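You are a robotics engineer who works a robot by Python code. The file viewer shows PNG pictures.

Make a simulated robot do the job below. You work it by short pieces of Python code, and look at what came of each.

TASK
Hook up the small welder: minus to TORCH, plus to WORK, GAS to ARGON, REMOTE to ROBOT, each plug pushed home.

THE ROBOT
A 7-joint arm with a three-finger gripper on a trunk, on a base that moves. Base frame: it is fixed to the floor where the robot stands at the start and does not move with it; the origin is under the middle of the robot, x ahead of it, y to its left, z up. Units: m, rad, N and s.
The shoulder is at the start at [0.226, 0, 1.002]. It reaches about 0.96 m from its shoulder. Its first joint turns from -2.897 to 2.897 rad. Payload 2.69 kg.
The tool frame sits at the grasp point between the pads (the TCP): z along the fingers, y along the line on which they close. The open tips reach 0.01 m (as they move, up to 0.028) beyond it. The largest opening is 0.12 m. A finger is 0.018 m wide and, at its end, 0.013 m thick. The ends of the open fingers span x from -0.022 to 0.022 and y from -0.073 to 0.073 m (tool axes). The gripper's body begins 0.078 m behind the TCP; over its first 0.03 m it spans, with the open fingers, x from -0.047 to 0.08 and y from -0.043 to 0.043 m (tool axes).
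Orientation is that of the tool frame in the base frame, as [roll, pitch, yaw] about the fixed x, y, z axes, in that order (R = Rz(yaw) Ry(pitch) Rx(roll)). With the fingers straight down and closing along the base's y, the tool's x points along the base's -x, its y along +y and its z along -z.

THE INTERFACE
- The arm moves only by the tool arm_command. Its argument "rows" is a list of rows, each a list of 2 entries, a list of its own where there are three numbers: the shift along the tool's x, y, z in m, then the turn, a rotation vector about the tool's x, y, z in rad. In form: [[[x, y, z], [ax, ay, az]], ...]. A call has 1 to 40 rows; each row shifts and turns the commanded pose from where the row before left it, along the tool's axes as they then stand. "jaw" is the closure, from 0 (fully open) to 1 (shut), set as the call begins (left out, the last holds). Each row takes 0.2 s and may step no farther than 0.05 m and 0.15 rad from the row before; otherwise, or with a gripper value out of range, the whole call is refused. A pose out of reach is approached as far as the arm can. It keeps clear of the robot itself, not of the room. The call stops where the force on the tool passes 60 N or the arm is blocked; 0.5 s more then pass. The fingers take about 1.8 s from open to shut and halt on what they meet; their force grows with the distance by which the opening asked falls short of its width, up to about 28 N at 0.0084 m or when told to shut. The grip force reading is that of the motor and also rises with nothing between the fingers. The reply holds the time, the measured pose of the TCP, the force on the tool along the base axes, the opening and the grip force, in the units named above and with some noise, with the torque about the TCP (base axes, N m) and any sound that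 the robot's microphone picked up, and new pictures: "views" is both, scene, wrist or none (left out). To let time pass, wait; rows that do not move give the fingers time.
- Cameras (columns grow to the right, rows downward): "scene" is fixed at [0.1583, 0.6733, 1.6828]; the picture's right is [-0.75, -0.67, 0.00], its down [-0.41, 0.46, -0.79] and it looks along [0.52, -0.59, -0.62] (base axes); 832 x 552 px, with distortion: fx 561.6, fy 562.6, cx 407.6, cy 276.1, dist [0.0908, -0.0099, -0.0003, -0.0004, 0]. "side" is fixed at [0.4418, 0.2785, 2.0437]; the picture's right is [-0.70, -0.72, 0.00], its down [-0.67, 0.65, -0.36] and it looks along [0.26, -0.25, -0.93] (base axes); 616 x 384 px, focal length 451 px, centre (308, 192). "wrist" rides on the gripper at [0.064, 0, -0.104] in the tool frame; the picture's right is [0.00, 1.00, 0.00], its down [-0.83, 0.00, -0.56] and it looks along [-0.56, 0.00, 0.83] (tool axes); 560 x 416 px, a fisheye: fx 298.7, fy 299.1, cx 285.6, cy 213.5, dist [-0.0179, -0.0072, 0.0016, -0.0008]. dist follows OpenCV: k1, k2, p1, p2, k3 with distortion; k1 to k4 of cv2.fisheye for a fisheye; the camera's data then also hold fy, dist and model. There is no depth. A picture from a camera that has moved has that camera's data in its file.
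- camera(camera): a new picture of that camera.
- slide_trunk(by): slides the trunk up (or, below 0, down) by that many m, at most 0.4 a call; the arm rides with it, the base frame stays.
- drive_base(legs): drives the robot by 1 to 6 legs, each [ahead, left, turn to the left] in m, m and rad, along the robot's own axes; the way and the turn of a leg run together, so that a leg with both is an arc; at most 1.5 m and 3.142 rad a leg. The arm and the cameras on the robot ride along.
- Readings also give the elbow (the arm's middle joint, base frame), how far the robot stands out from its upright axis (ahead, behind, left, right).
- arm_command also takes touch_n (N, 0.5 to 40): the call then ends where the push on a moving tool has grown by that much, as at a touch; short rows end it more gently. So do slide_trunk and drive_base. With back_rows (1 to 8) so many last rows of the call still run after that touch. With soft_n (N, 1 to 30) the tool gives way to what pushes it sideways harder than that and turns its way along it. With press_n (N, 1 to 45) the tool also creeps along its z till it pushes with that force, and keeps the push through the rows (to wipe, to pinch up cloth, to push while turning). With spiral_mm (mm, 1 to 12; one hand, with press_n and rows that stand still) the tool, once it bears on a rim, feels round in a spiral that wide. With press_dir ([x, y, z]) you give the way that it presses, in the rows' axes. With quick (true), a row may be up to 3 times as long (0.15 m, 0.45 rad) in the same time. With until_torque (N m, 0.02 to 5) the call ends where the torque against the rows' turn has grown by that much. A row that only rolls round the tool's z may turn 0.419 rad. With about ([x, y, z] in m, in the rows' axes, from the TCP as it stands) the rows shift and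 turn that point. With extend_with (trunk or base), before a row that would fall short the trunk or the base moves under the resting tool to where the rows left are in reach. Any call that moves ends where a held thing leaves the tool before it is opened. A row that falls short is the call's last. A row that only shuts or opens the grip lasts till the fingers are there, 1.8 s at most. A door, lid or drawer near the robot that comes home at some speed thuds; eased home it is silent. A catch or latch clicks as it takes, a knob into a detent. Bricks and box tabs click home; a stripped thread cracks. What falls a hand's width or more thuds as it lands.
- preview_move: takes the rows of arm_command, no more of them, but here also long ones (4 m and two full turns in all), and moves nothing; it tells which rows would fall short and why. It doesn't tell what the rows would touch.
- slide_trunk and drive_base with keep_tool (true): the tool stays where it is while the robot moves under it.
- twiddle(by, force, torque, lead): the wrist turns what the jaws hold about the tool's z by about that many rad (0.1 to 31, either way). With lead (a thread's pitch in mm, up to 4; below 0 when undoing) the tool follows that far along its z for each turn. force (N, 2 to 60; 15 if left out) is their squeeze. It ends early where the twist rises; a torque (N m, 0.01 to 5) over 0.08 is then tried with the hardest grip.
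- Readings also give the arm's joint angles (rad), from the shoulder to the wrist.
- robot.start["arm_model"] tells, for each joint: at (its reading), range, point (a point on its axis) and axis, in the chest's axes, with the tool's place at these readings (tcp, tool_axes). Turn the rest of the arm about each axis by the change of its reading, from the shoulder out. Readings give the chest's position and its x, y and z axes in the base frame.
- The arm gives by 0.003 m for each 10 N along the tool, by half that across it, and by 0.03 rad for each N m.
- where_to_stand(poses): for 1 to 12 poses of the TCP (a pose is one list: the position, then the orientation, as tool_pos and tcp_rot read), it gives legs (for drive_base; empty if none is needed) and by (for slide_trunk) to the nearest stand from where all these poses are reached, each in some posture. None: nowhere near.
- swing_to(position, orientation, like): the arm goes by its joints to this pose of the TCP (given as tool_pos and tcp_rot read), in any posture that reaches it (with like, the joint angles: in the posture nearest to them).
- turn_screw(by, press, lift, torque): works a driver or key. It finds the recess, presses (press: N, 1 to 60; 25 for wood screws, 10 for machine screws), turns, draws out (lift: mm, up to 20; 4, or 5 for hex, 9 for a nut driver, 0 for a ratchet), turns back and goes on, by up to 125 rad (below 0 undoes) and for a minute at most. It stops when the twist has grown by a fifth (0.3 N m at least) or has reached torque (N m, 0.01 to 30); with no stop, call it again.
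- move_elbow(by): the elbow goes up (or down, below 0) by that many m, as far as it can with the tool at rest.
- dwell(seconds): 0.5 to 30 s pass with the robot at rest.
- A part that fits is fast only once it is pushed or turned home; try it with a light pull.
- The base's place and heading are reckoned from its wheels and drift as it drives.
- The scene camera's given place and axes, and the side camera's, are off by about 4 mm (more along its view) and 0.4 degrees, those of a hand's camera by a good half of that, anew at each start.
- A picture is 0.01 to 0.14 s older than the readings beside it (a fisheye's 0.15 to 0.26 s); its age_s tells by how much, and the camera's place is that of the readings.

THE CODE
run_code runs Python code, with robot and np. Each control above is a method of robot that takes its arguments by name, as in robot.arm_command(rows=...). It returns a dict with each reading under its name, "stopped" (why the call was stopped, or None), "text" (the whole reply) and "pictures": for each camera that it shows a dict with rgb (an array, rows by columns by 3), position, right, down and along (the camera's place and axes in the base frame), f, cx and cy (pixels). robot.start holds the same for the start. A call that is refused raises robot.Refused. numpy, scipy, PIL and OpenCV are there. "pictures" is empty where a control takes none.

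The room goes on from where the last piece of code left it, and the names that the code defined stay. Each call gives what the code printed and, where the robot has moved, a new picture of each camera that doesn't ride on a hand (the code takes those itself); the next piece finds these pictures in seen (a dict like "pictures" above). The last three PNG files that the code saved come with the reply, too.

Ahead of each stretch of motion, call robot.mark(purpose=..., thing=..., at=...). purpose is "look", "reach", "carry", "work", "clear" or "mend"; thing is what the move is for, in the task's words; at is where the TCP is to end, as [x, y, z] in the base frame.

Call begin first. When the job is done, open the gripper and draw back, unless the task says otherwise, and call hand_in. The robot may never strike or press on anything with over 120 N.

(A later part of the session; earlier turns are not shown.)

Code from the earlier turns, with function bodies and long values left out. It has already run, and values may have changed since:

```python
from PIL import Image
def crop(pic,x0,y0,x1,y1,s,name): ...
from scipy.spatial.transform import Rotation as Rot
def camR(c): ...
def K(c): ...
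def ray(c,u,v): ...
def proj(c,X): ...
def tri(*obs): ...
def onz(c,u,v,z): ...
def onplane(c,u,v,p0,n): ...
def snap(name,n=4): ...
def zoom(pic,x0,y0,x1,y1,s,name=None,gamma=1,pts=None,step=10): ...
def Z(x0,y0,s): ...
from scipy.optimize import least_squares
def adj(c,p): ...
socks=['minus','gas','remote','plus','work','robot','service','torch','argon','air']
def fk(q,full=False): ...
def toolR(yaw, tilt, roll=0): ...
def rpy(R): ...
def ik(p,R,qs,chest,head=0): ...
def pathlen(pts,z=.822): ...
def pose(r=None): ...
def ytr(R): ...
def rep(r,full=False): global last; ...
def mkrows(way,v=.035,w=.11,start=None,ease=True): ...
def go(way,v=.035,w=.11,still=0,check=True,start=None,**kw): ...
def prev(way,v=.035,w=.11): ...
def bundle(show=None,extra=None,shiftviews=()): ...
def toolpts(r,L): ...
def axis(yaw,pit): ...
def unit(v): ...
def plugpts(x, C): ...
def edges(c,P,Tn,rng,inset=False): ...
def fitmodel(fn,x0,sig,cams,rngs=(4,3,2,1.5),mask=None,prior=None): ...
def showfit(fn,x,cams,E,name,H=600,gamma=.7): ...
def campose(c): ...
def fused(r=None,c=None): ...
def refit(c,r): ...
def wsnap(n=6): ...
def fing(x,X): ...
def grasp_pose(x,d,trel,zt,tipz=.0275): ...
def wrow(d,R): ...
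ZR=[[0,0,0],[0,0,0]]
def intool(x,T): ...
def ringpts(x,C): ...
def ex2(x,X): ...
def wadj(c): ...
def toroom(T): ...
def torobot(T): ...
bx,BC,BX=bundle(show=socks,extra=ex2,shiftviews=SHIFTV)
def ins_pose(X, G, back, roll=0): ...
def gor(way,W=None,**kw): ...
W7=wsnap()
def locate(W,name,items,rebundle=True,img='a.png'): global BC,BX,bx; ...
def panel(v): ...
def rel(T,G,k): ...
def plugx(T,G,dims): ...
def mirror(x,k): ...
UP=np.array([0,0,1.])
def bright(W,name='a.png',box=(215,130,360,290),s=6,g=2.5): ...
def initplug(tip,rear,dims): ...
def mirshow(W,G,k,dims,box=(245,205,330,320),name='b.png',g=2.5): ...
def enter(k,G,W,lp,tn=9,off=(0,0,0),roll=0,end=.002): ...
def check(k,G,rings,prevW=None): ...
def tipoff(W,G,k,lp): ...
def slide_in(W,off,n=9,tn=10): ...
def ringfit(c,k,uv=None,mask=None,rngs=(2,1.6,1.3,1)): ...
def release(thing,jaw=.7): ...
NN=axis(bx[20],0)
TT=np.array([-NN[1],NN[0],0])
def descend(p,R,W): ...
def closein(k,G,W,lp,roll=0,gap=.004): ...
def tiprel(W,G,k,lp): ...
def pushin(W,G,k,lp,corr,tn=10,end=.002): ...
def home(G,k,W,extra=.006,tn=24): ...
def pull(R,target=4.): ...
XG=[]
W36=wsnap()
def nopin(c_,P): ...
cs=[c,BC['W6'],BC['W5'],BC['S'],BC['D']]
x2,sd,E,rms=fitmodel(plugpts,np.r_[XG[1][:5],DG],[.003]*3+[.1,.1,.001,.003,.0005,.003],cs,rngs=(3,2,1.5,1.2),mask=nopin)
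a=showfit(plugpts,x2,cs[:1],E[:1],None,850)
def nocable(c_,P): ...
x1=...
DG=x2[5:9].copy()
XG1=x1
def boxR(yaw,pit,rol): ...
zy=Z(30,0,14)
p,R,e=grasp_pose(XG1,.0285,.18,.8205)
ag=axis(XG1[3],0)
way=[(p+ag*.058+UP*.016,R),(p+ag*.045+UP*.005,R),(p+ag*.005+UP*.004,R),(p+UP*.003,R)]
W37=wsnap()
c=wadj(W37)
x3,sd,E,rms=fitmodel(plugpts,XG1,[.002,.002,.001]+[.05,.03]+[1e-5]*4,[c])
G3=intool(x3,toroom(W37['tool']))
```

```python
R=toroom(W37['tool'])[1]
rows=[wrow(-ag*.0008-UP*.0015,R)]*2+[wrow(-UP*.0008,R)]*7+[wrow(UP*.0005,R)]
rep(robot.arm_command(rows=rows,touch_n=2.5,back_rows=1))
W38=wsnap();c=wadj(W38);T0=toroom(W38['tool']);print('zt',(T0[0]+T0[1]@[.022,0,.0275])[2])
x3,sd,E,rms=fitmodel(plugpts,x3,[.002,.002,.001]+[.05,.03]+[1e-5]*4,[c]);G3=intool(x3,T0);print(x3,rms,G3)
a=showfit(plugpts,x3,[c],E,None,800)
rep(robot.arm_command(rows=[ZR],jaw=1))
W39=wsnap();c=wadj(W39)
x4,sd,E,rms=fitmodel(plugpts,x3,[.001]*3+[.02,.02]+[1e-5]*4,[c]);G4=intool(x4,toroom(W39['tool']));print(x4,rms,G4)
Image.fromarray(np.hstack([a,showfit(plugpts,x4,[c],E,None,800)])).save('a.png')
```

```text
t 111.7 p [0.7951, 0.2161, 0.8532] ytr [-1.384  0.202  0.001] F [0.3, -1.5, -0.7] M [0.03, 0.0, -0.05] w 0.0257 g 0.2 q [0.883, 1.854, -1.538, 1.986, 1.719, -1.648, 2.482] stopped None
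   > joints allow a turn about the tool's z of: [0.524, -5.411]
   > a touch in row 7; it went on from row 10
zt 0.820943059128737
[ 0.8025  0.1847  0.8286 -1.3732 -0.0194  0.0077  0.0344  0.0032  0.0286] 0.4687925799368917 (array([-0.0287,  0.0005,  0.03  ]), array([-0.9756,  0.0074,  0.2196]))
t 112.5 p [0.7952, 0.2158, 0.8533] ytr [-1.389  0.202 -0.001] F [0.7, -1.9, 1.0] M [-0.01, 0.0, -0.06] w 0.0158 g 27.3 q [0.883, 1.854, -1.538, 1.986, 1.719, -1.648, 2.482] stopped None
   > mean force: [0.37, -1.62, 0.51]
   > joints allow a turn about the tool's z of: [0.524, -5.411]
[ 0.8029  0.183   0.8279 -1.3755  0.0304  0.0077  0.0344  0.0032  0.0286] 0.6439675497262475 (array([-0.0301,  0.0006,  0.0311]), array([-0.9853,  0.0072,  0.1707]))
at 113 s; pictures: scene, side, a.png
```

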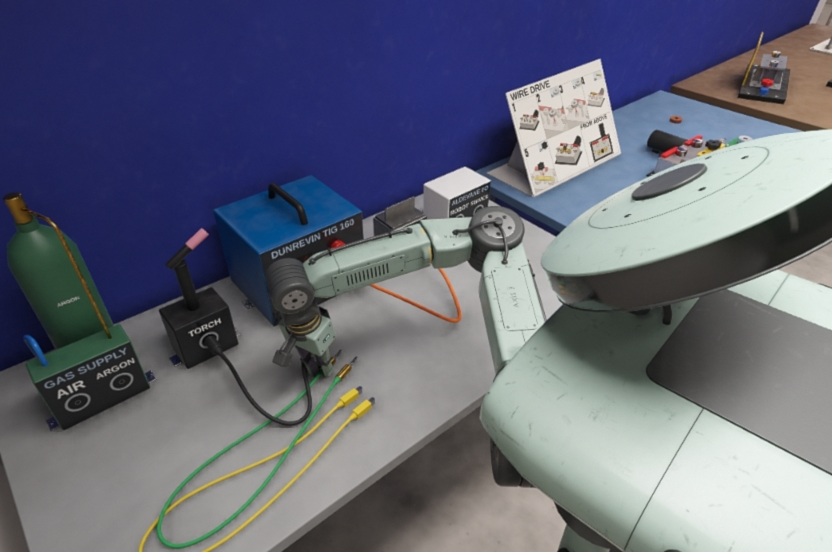

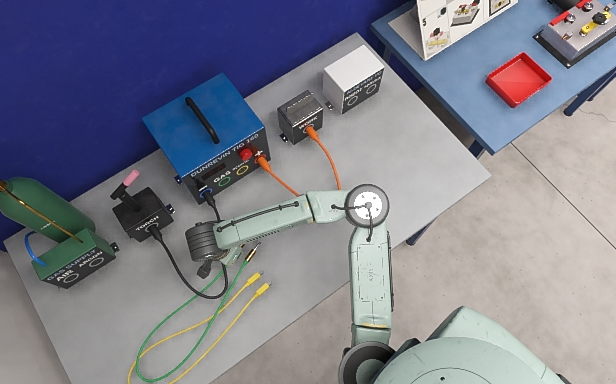

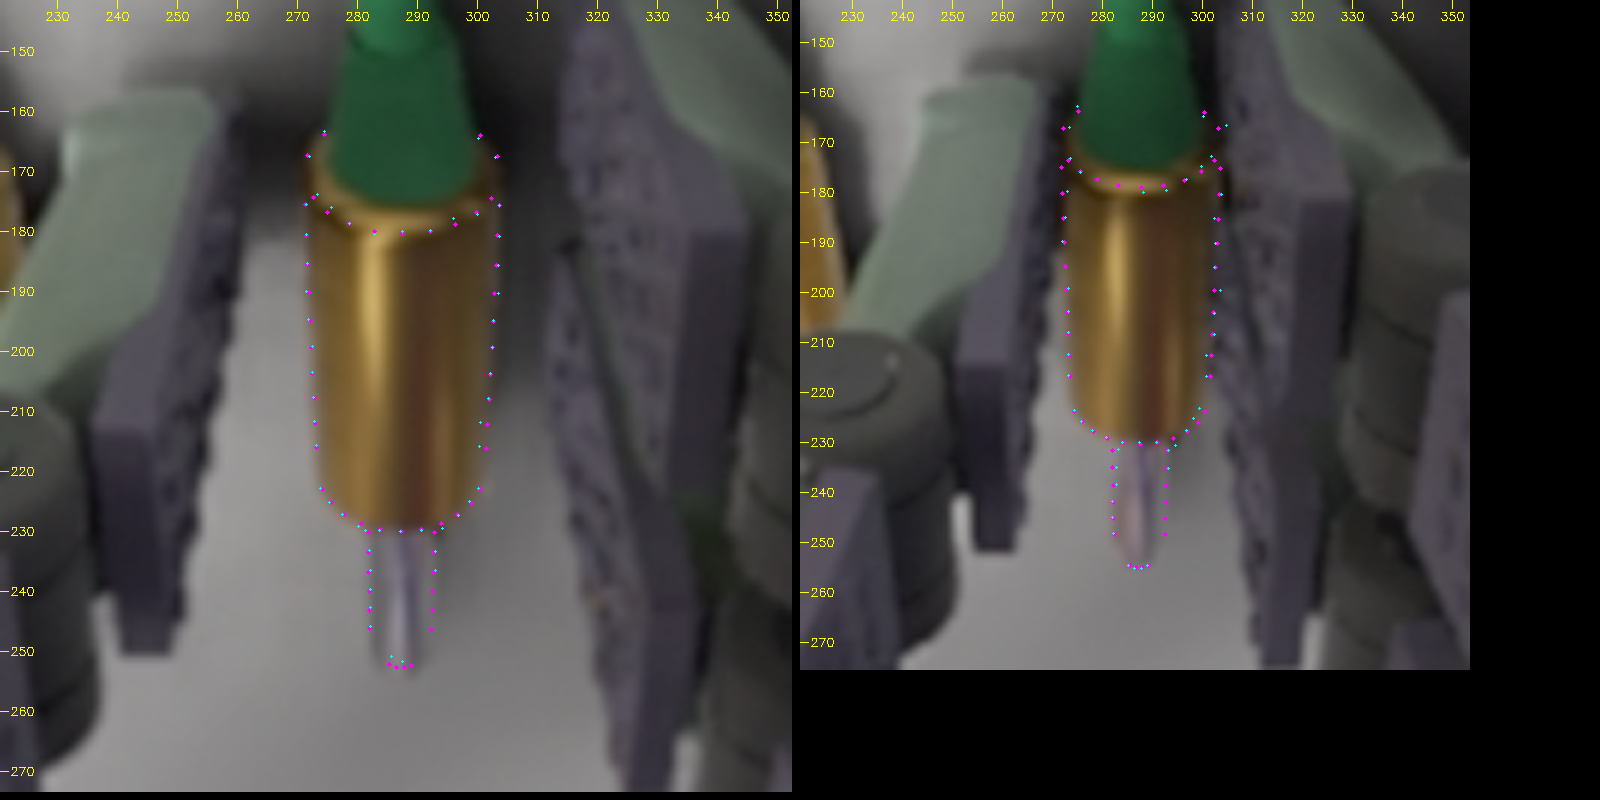

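```python
G=(np.array([-.030,.0005,.031]),unit([-.9848,.002,.174]))
robot.mark(purpose='carry',thing='gas hose, plug for GAS',at=torobot(ins_pose(BX['gas'],G,0))[0].tolist())
p0,R0=toroom(W39['tool']);p,R=ins_pose(BX['gas'],G,DG[3]+.016)
way=[(p0+ag*.012+UP*.006,R0),(p0+ag*.05+UP*.014,toolR(-1.3,.19)),([.832,.131,.885],toolR(-.75,.18)),(p-NN*.02,R),(p,R)]
gor(way,W39,v=.016,w=.1,still=2)
W40=check('gas',G,['gas','remote','plus','minus','torch']);print('tip',tiprel(W40,G,'gas',DG[3]))
zoom(W40,0,0,560,416,2,'a.png',.8,proj(W40['cam'],[BX[k] for k in socks]),step=50)
mirshow(W40,G,'gas',DG,box=(245,165,330,330))
```

```text
t 116.7 p [0.8799, 0.1141, 0.8967] ytr [-0.154  0.176  0.003] F [0.5, 0.6, -1.0] M [0.0, -0.02, -0.05] w 0.0158 g 27.8 q [1.058, 1.747, -1.395, 1.752, 1.644, -1.593, 0.866] stopped None
   > mean force: [0.19, -0.02, -0.55]
   > joints allow a turn about the tool's z of: [2.094, -3.84]
gas [0.0001 0.001  0.0016] r 0.01711 0.21 [287.8093 266.6854]
remote [0.0006 0.0013 0.0015] r 0.01715 0.24 [200.5335 265.2211]
plus [-0.0004  0.0028  0.0027] r 0.01706 0.14 [125.6982 261.4018]
minus [0.0005 0.0061 0.0026] r 0.01716 0.35 [382.3898 265.8088]
torch [0.0005 0.003  0.0001] r 0.01719 0.19 [537.75   251.9186]
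pnp [-0.0041 -0.0006  0.0038  0.0007  0.0066  0.002 ] [ 2.893   0.1694  0.7415  0.2417 -1.2161  0.0072 -3.7015 -0.7543  1.4536  0.4042]
tool by rings [0.8822 0.1138 0.8932] [-0.1466  0.1756  0.0083] by readings [0.8805 0.1174 0.8964] [-0.1498  0.1762  0.0022]
REL (array([-0.0423, -0.003 , -0.0014]), array([0.9999, 0.0111, 0.0007])) F [ 0.4009  0.6703 -1.    ]
tip [-0.0137 -0.0027 -0.0014]
at 117 s; pictures: scene, side, a.png, b.png
```

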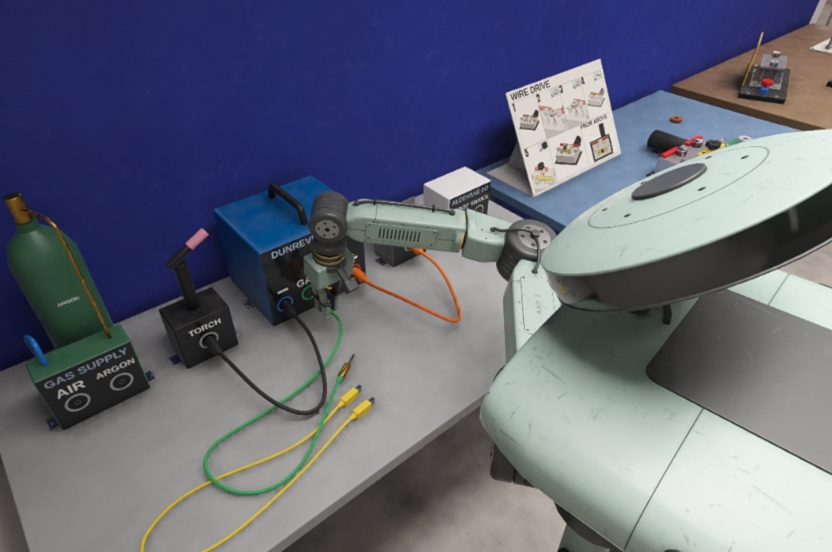

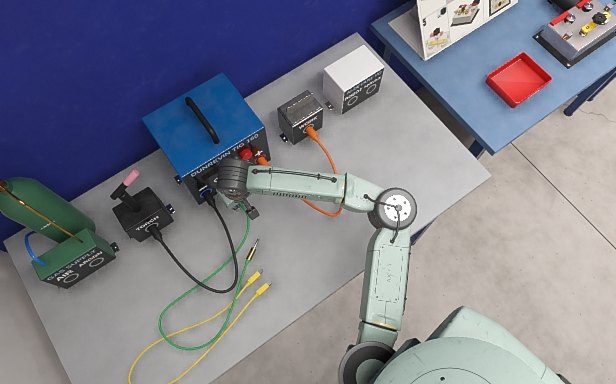

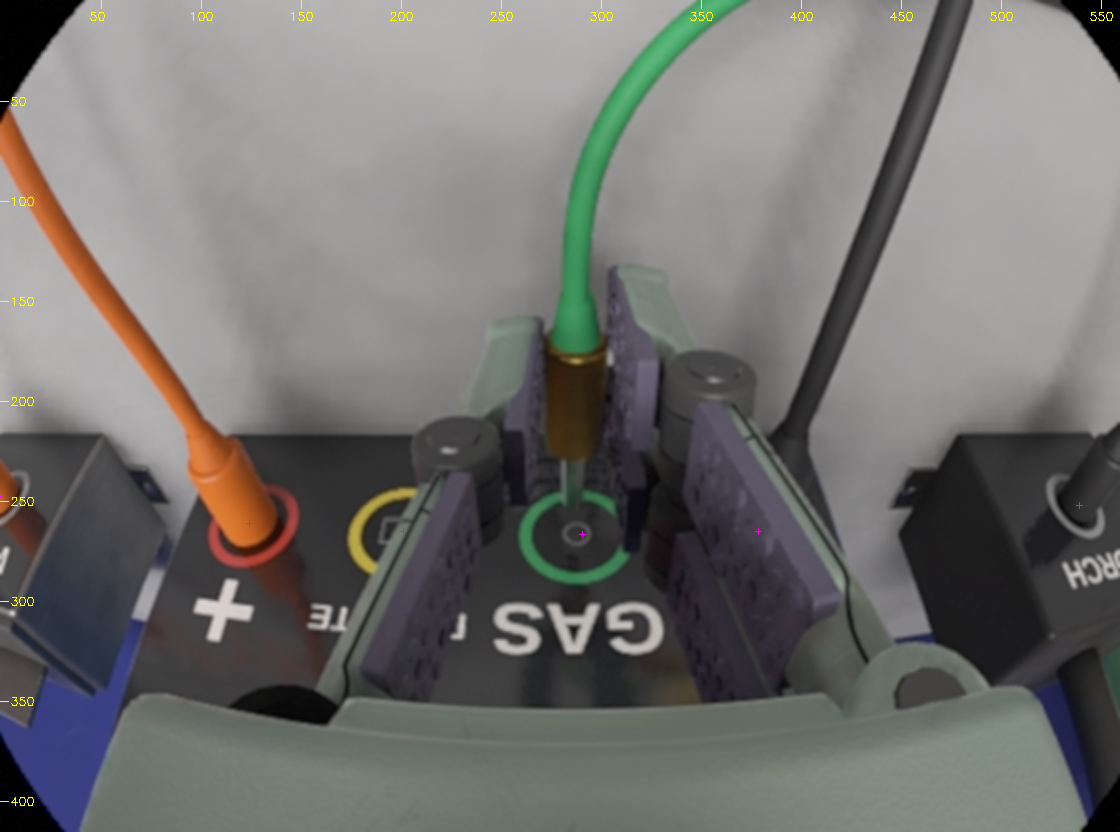

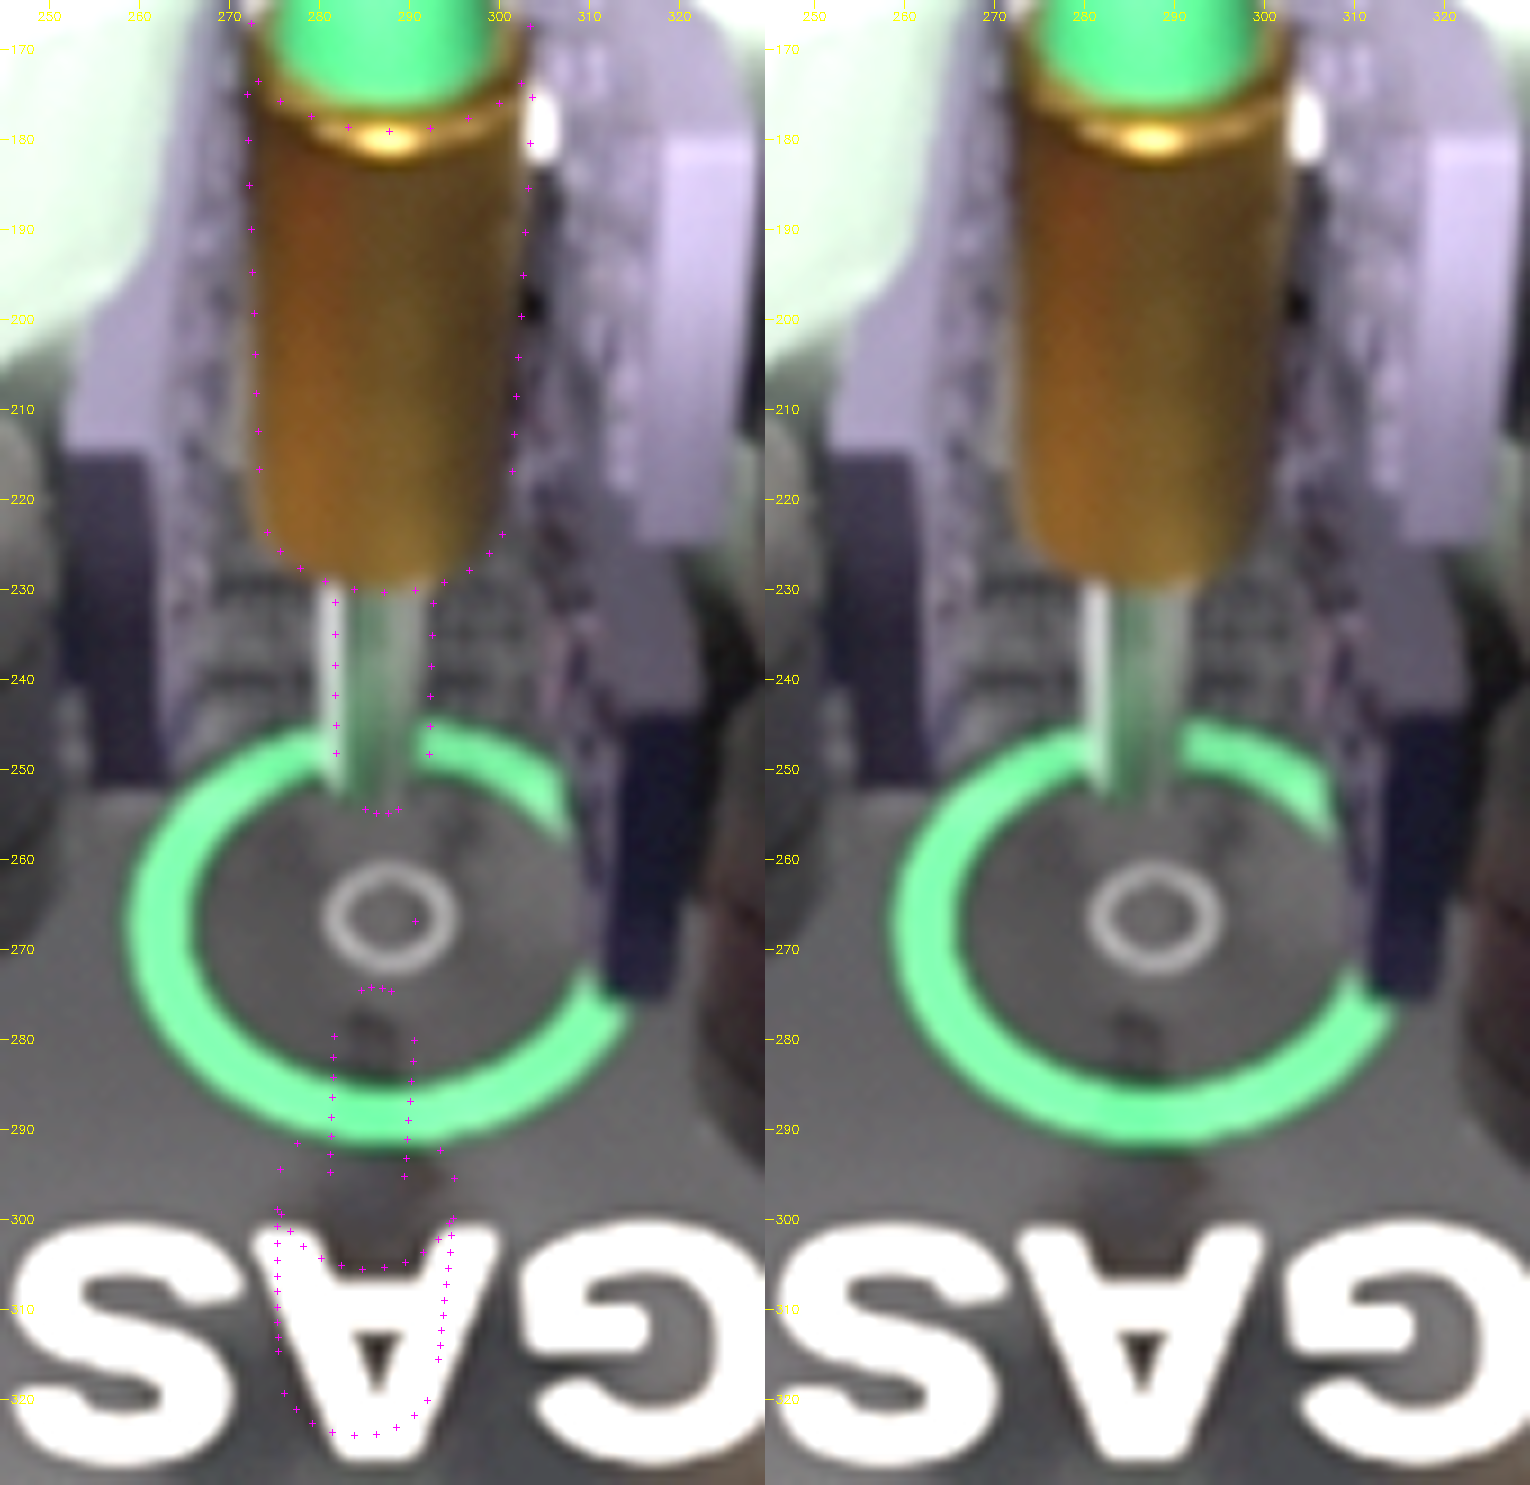

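```python
G=(np.array([-.030,-.0001,.031]),unit([-.9848,-.014,.174]))
locate(W40,'',[('gas',None),('plus',None),('torch',None)],False);print(rel(W40['room'],G,'gas'),tiprel(W40,G,'gas',DG[3]))
assert np.linalg.norm(W40['room'][0]-toroom(W40['tool'])[0])<.003
robot.mark(purpose='work',thing='gas hose plug into GAS',at=torobot(ins_pose(BX['gas'],G,0))[0].tolist())
closein('gas',G,W40,DG[3])
W41=check('gas',G,['gas','plus','torch']);print('tip',tiprel(W41,G,'gas',DG[3]));mirshow(W41,G,'gas',DG,box=(245,205,330,310))
```

```text
gas [0.0001 0.001  0.0016] r 0.01711 0.21 [287.8093 266.6854]
plus [-0.0004  0.0028  0.0027] r 0.01706 0.14 [125.6982 261.4018]
torch [0.0005 0.003  0.0001] r 0.01719 0.19 [537.75   251.9186]
pnp [-0.0001 -0.001   0.0005  0.0006 -0.0043  0.0052] [ 0.1351 -0.1053 -0.1207  0.0134 -0.1078  0.1133]
tool by rings [0.88   0.1168 0.8953] [-0.1565  0.1756  0.0026] by readings [0.8805 0.1174 0.8964] [-0.1498  0.1762  0.0022]
(array([-0.0449, -0.0014,  0.0007]), array([ 0.9999, -0.0147,  0.0007])) [-0.0163 -0.0018  0.0007]
t 118.1 p [0.8931, 0.1147, 0.8964] ytr [-0.146  0.176  0.002] F [-0.5, 0.4, -1.6] M [-0.02, 0.0, -0.05] w 0.0158 g 28.1 q [1.028, 1.742, -1.401, 1.7, 1.634, -1.595, 0.836] stopped None
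   > mean force: [0.27, 0.35, -0.12]
   > joints allow a turn about the tool's z of: [2.269, -3.84]
gas [0.0002 0.0007 0.0009] r 0.01712 0.23 [283.183  254.6505]
plus [-0.0007  0.0018  0.0016] r 0.01712 0.11 [114.1658 248.3931]
torch [-0.0006 -0.0005  0.0011] r 0.01711 0.15 [541.3434 245.1433]
pnp [-0.0008 -0.0006  0.0002  0.0003  0.0003  0.0003] [-0.0235 -0.0907  0.0128  0.0587  0.0174  0.0457]
tool by rings [0.8936 0.117  0.8951] [-0.1425  0.1756  0.0025] by readings [0.894  0.1177 0.8957] [-0.1425  0.1759  0.002 ]
REL (array([-0.0315,  0.0013,  0.0005]), array([ 1.    , -0.0007,  0.0007])) F [-0.556   0.3176 -1.6   ]
tip [-0.0029  0.0013  0.0005]
at 118 s; pictures: scene, side, a.png, b.png
```

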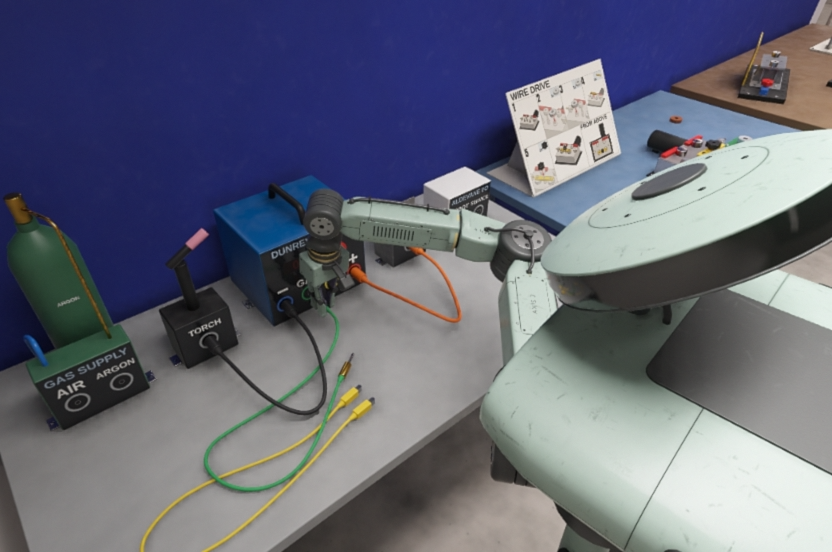

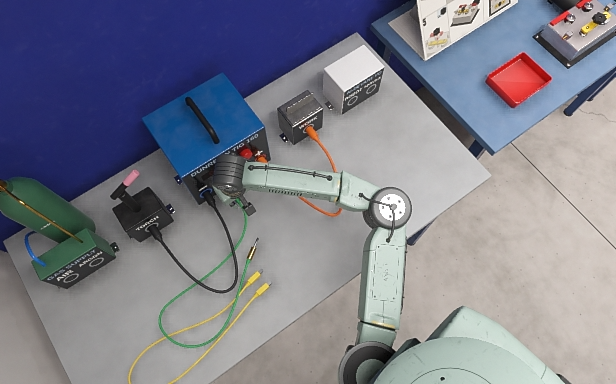

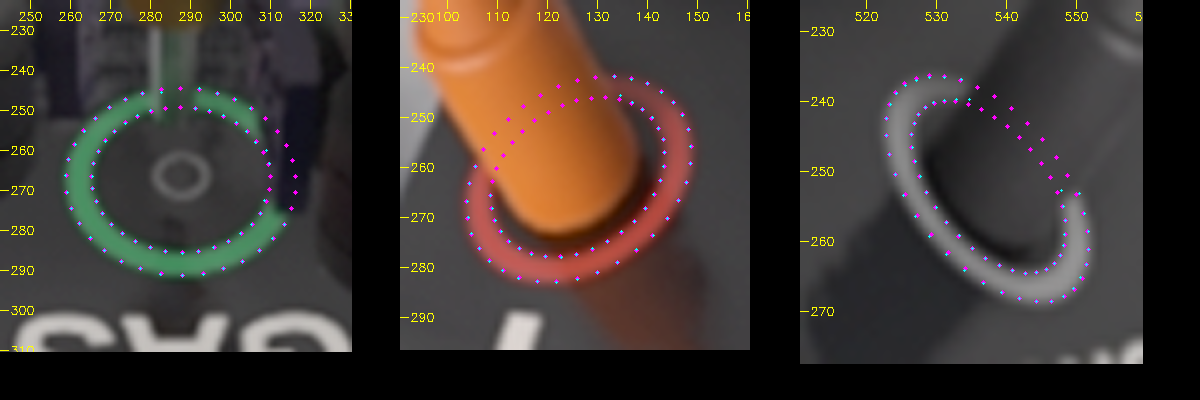

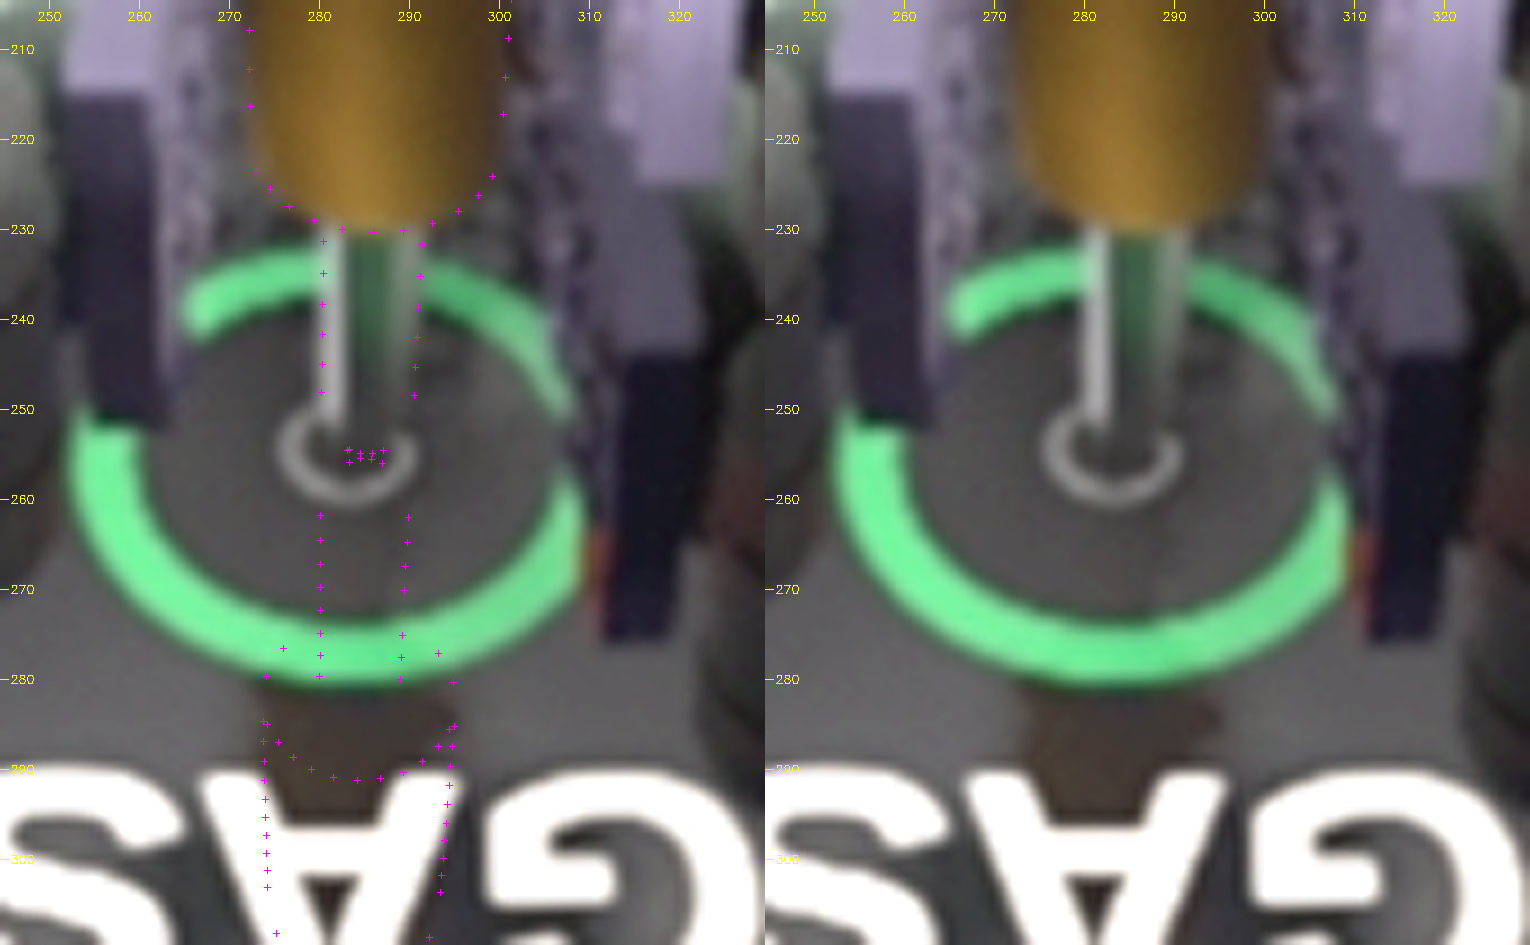

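```python
R=W41['room'][1]
rows=[wrow(-TT*.001,R),wrow(NN*.001,R),wrow(NN*.0012,R),wrow(NN*.0015,R)]+[wrow(NN*.002,R)]*13
rep(robot.arm_command(rows=rows,touch_n=7))
W42=check('gas',G,['gas','plus','torch']);print('tip',tiprel(W42,G,'gas',DG[3]));mirshow(W42,G,'gas',DG,box=(245,165,330,300))
```

```text
t 121.7 p [0.9127, 0.1095, 0.8945] ytr [-0.147  0.168 -0.003] F [0.0, 1.3, -0.2] M [0.0, 0.01, -0.02] w 0.0158 g 28.2 q [0.981, 1.749, -1.422, 1.609, 1.637, -1.595, 0.789] stopped stopped in row 15: the force on the tool changed by as much as was asked; the commanded pose now lies on the row's line, as far along as the tool got
   > joints allow a turn about the tool's z of: [2.269, -3.665]
   > stopped in row 15: the force on the tool changed by as much as was asked; the commanded pose now lies on the row's line, as far along as the tool got
gas [-0.0002  0.0012 -0.0003] r 0.01757 0.44 [286.8863 233.3873]
plus [-0.0005  0.001   0.0004] r 0.01706 0.17 [104.5832 229.1194]
torch [-0.     -0.0002 -0.0003] r 0.01697 0.19 [553.3443 230.8489]
pnp [-0.002   0.0003  0.0002 -0.0002  0.0051 -0.0002] [-0.147   0.2962  0.133  -0.2187  0.1221 -0.1498]
tool by rings [0.9136 0.1118 0.895 ] [-0.1381  0.167   0.0027] by readings [0.9134 0.1132 0.8949] [-0.1418  0.1667 -0.0008]
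REL (array([-0.0112, -0.0006,  0.0001]), array([ 1.    ,  0.0037, -0.008 ])) F [-0.2017  1.2843 -0.2   ]
tip [ 0.0174 -0.0004 -0.0001]
at 122 s; pictures: scene, side, b.png
```

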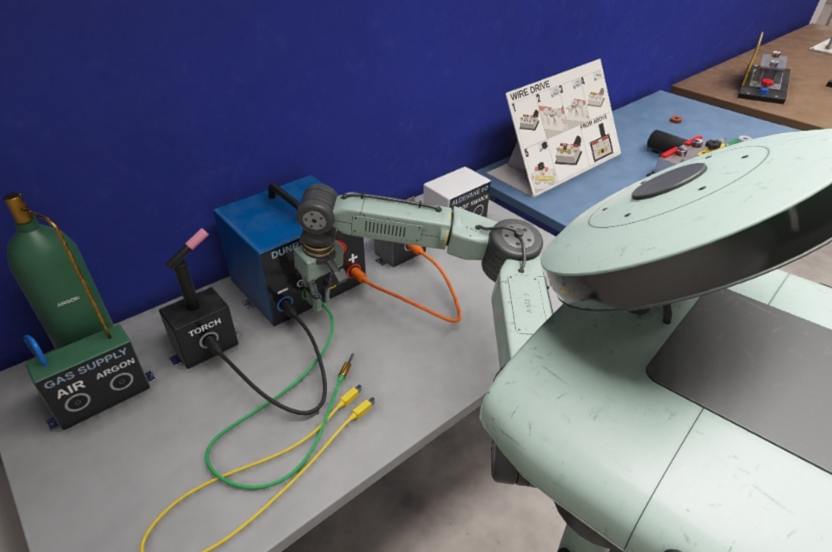

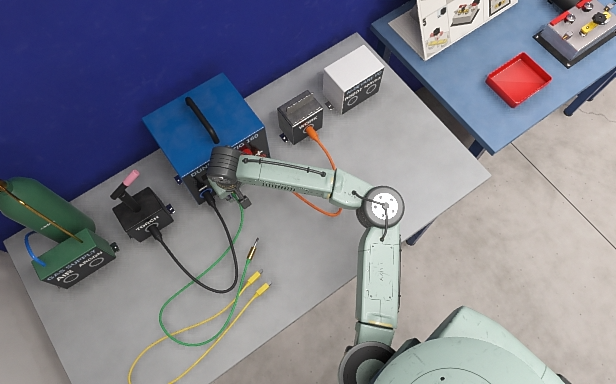

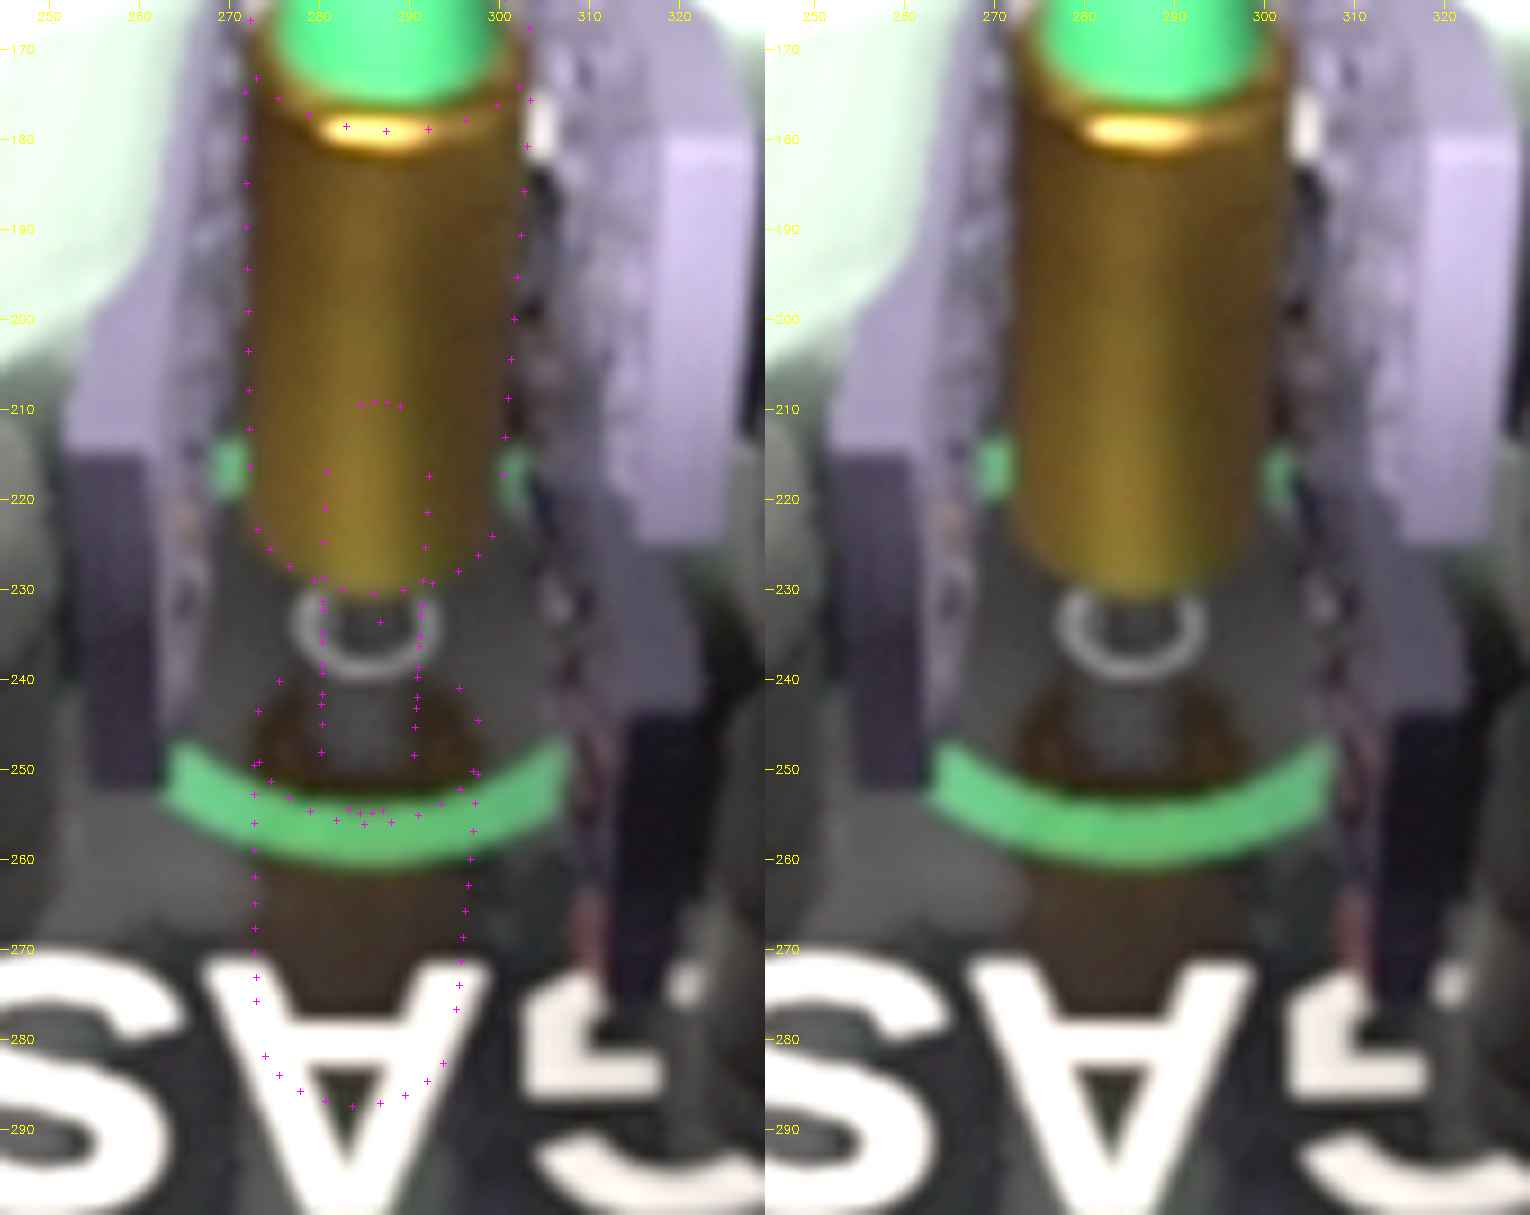

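```python
R=W42['room'][1]
rows=[[(R.T@(NN*.0014)).tolist(),[0,-.001,0]] for i in range(12)]+[ZR]
rep(robot.arm_command(rows=rows,touch_n=24,about=G[0].tolist()))
W43=check('gas',G,['plus','torch']);mirshow(W43,G,'gas',DG,box=(245,165,330,300))
```

```text
t 124.4 p [0.9239, 0.1086, 0.8946] ytr [-0.14   0.17  -0.005] F [-17.0, 0.2, -2.5] M [-0.03, 0.36, -0.09] w 0.0158 g 27.9 q [0.956, 1.744, -1.426, 1.564, 1.623, -1.595, 0.761] stopped None
   > joints allow a turn about the tool's z of: [2.269, -3.665]
   > heard: snap
plus [-0.0005  0.0021  0.0001] r 0.01704 0.11 [ 98.1728 215.1196]
torch [-0.0004 -0.001   0.0013] r 0.01707 0.23 [559.653  224.3582]
pnp [-0.001   0.     -0.0007  0.     -0.0008 -0.0034] [-0.0139  0.0352 -0.0002 -0.0458]
tool by rings [0.9244 0.111  0.895 ] [-0.1337  0.1701 -0.0066] by readings [0.9249 0.112  0.8945] [-0.1356  0.1701 -0.0037]
REL (array([-0.0003,  0.0003,  0.0002]), array([ 1.    ,  0.0081, -0.0047])) F [-16.8252  -2.44    -2.5   ]
at 124 s; pictures: scene, side, b.png
```

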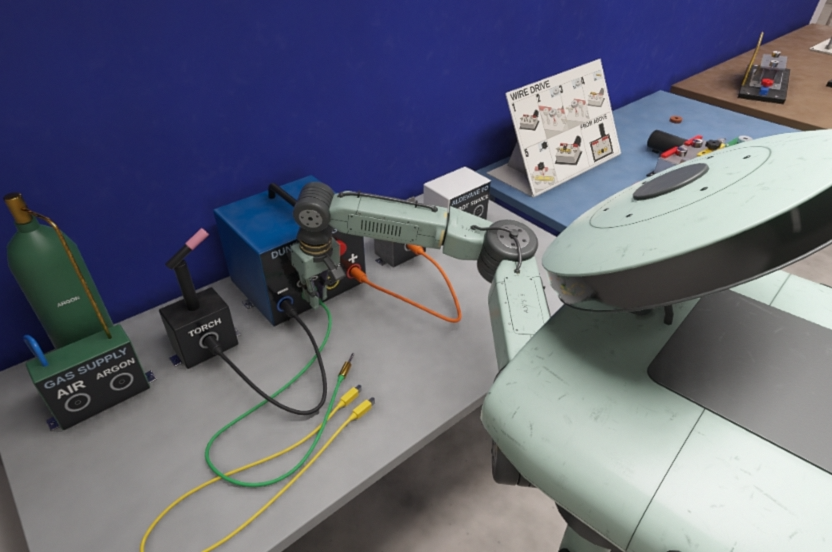

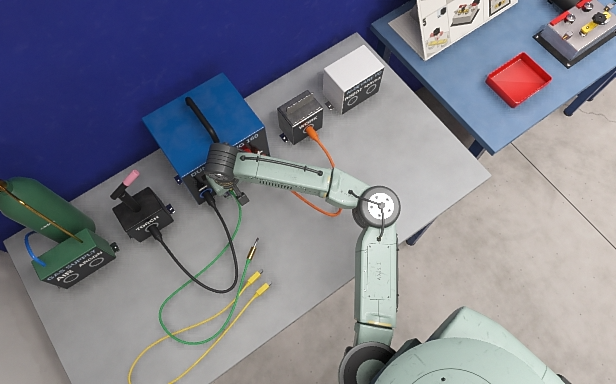

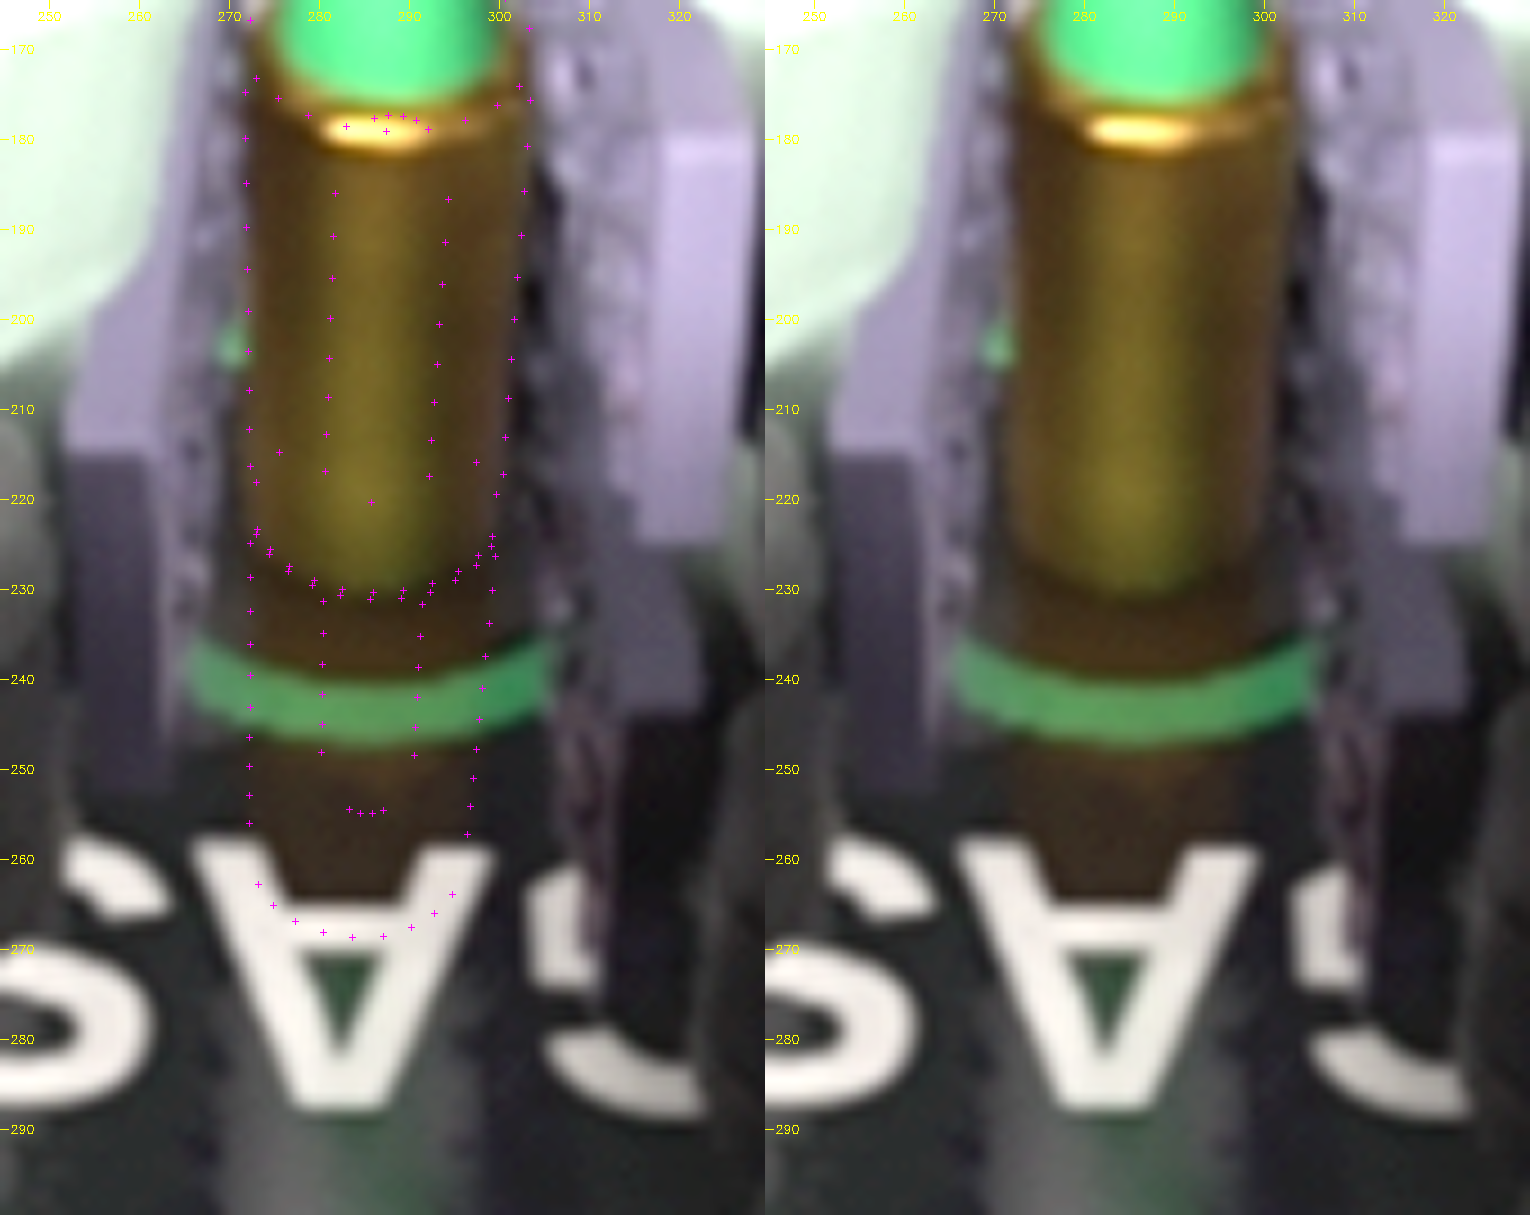

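```python
pull(W43['room'][1])
W44=check('gas',G,['plus','torch'])
S=adj(snap('scene',8),bx[:6]);D=adj(snap('side',8),bx[6:12])
def nopin(c_,P):
    m=np.ones(len(P),bool)
    if c_.get('model')!='fisheye': m[44:60]=False
    return m
x0=initplug(onz(S,353,354,.828),onz(S,340,378.5,.828),DG);print(x0)
XG2,sd,E,rms=fitmodel(plugpts,x0,[.003,.003,.0005,.1,.02]+[1e-5]*4,[S,D],mask=nopin);print(XG2,rms);showfit(plugpts,XG2,[S,D],E,'a.png')
zoom(D,115,200,290,384,6,'b.png',.8)
p,R2,e=grasp_pose(XG2,.026,.09,.8205)
G2=(np.array([-.026,0,.027]),unit([-.996,0,.09]))
pa,Ra=ins_pose(BX['argon'],G2,-.006)
prev([torobot(t) for t in [(p+UP*.05,R2),(p,R2),([.74,.25,.95],toolR(-1.,.1)),([.80,.43,.97],toolR(-.3,.1)),(pa-NN*.08,Ra),(pa,Ra)]],v=.05,w=.15)
```

```text
t 125.5 p [0.923, 0.1082, 0.8947] ytr [-0.139  0.192  0.001] F [4.7, -0.8, -1.3] M [-0.01, -0.03, -0.04] w 0.0158 g 27.2 q [0.974, 1.738, -1.419, 1.595, 1.607, -1.58, 0.775] stopped None
   > joints allow a turn about the tool's z of: [2.269, -3.665]
plus [-0.0005  0.0021  0.0014] r 0.01705 0.12 [ 97.5048 216.599 ]
torch [-0.      0.0003  0.0008] r 0.01732 0.21 [559.332  223.0124]
pnp [-0.0007 -0.0004  0.      0.0002 -0.0007 -0.0003] [-0.006   0.0004 -0.0071 -0.006 ]
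tool by rings [0.9238 0.1111 0.8938] [-0.1357  0.1925 -0.0008] by readings [0.9242 0.1118 0.8942] [-0.1354  0.1927 -0.0002]
REL (array([-0.0003,  0.0003, -0.0002]), array([0.9998, 0.0061, 0.0176])) F [ 4.7672 -0.0611 -1.3   ]
[ 0.7691  0.1714  0.828  -1.1457  0.      0.0077  0.0344  0.0032  0.0286]
[ 0.7708  0.171   0.8275 -1.1264  0.0314  0.0077  0.0344  0.0032  0.0286] 0.4862826889398762
21 every row is in reach
at 126 s; pictures: scene, side, a.png, b.png
```

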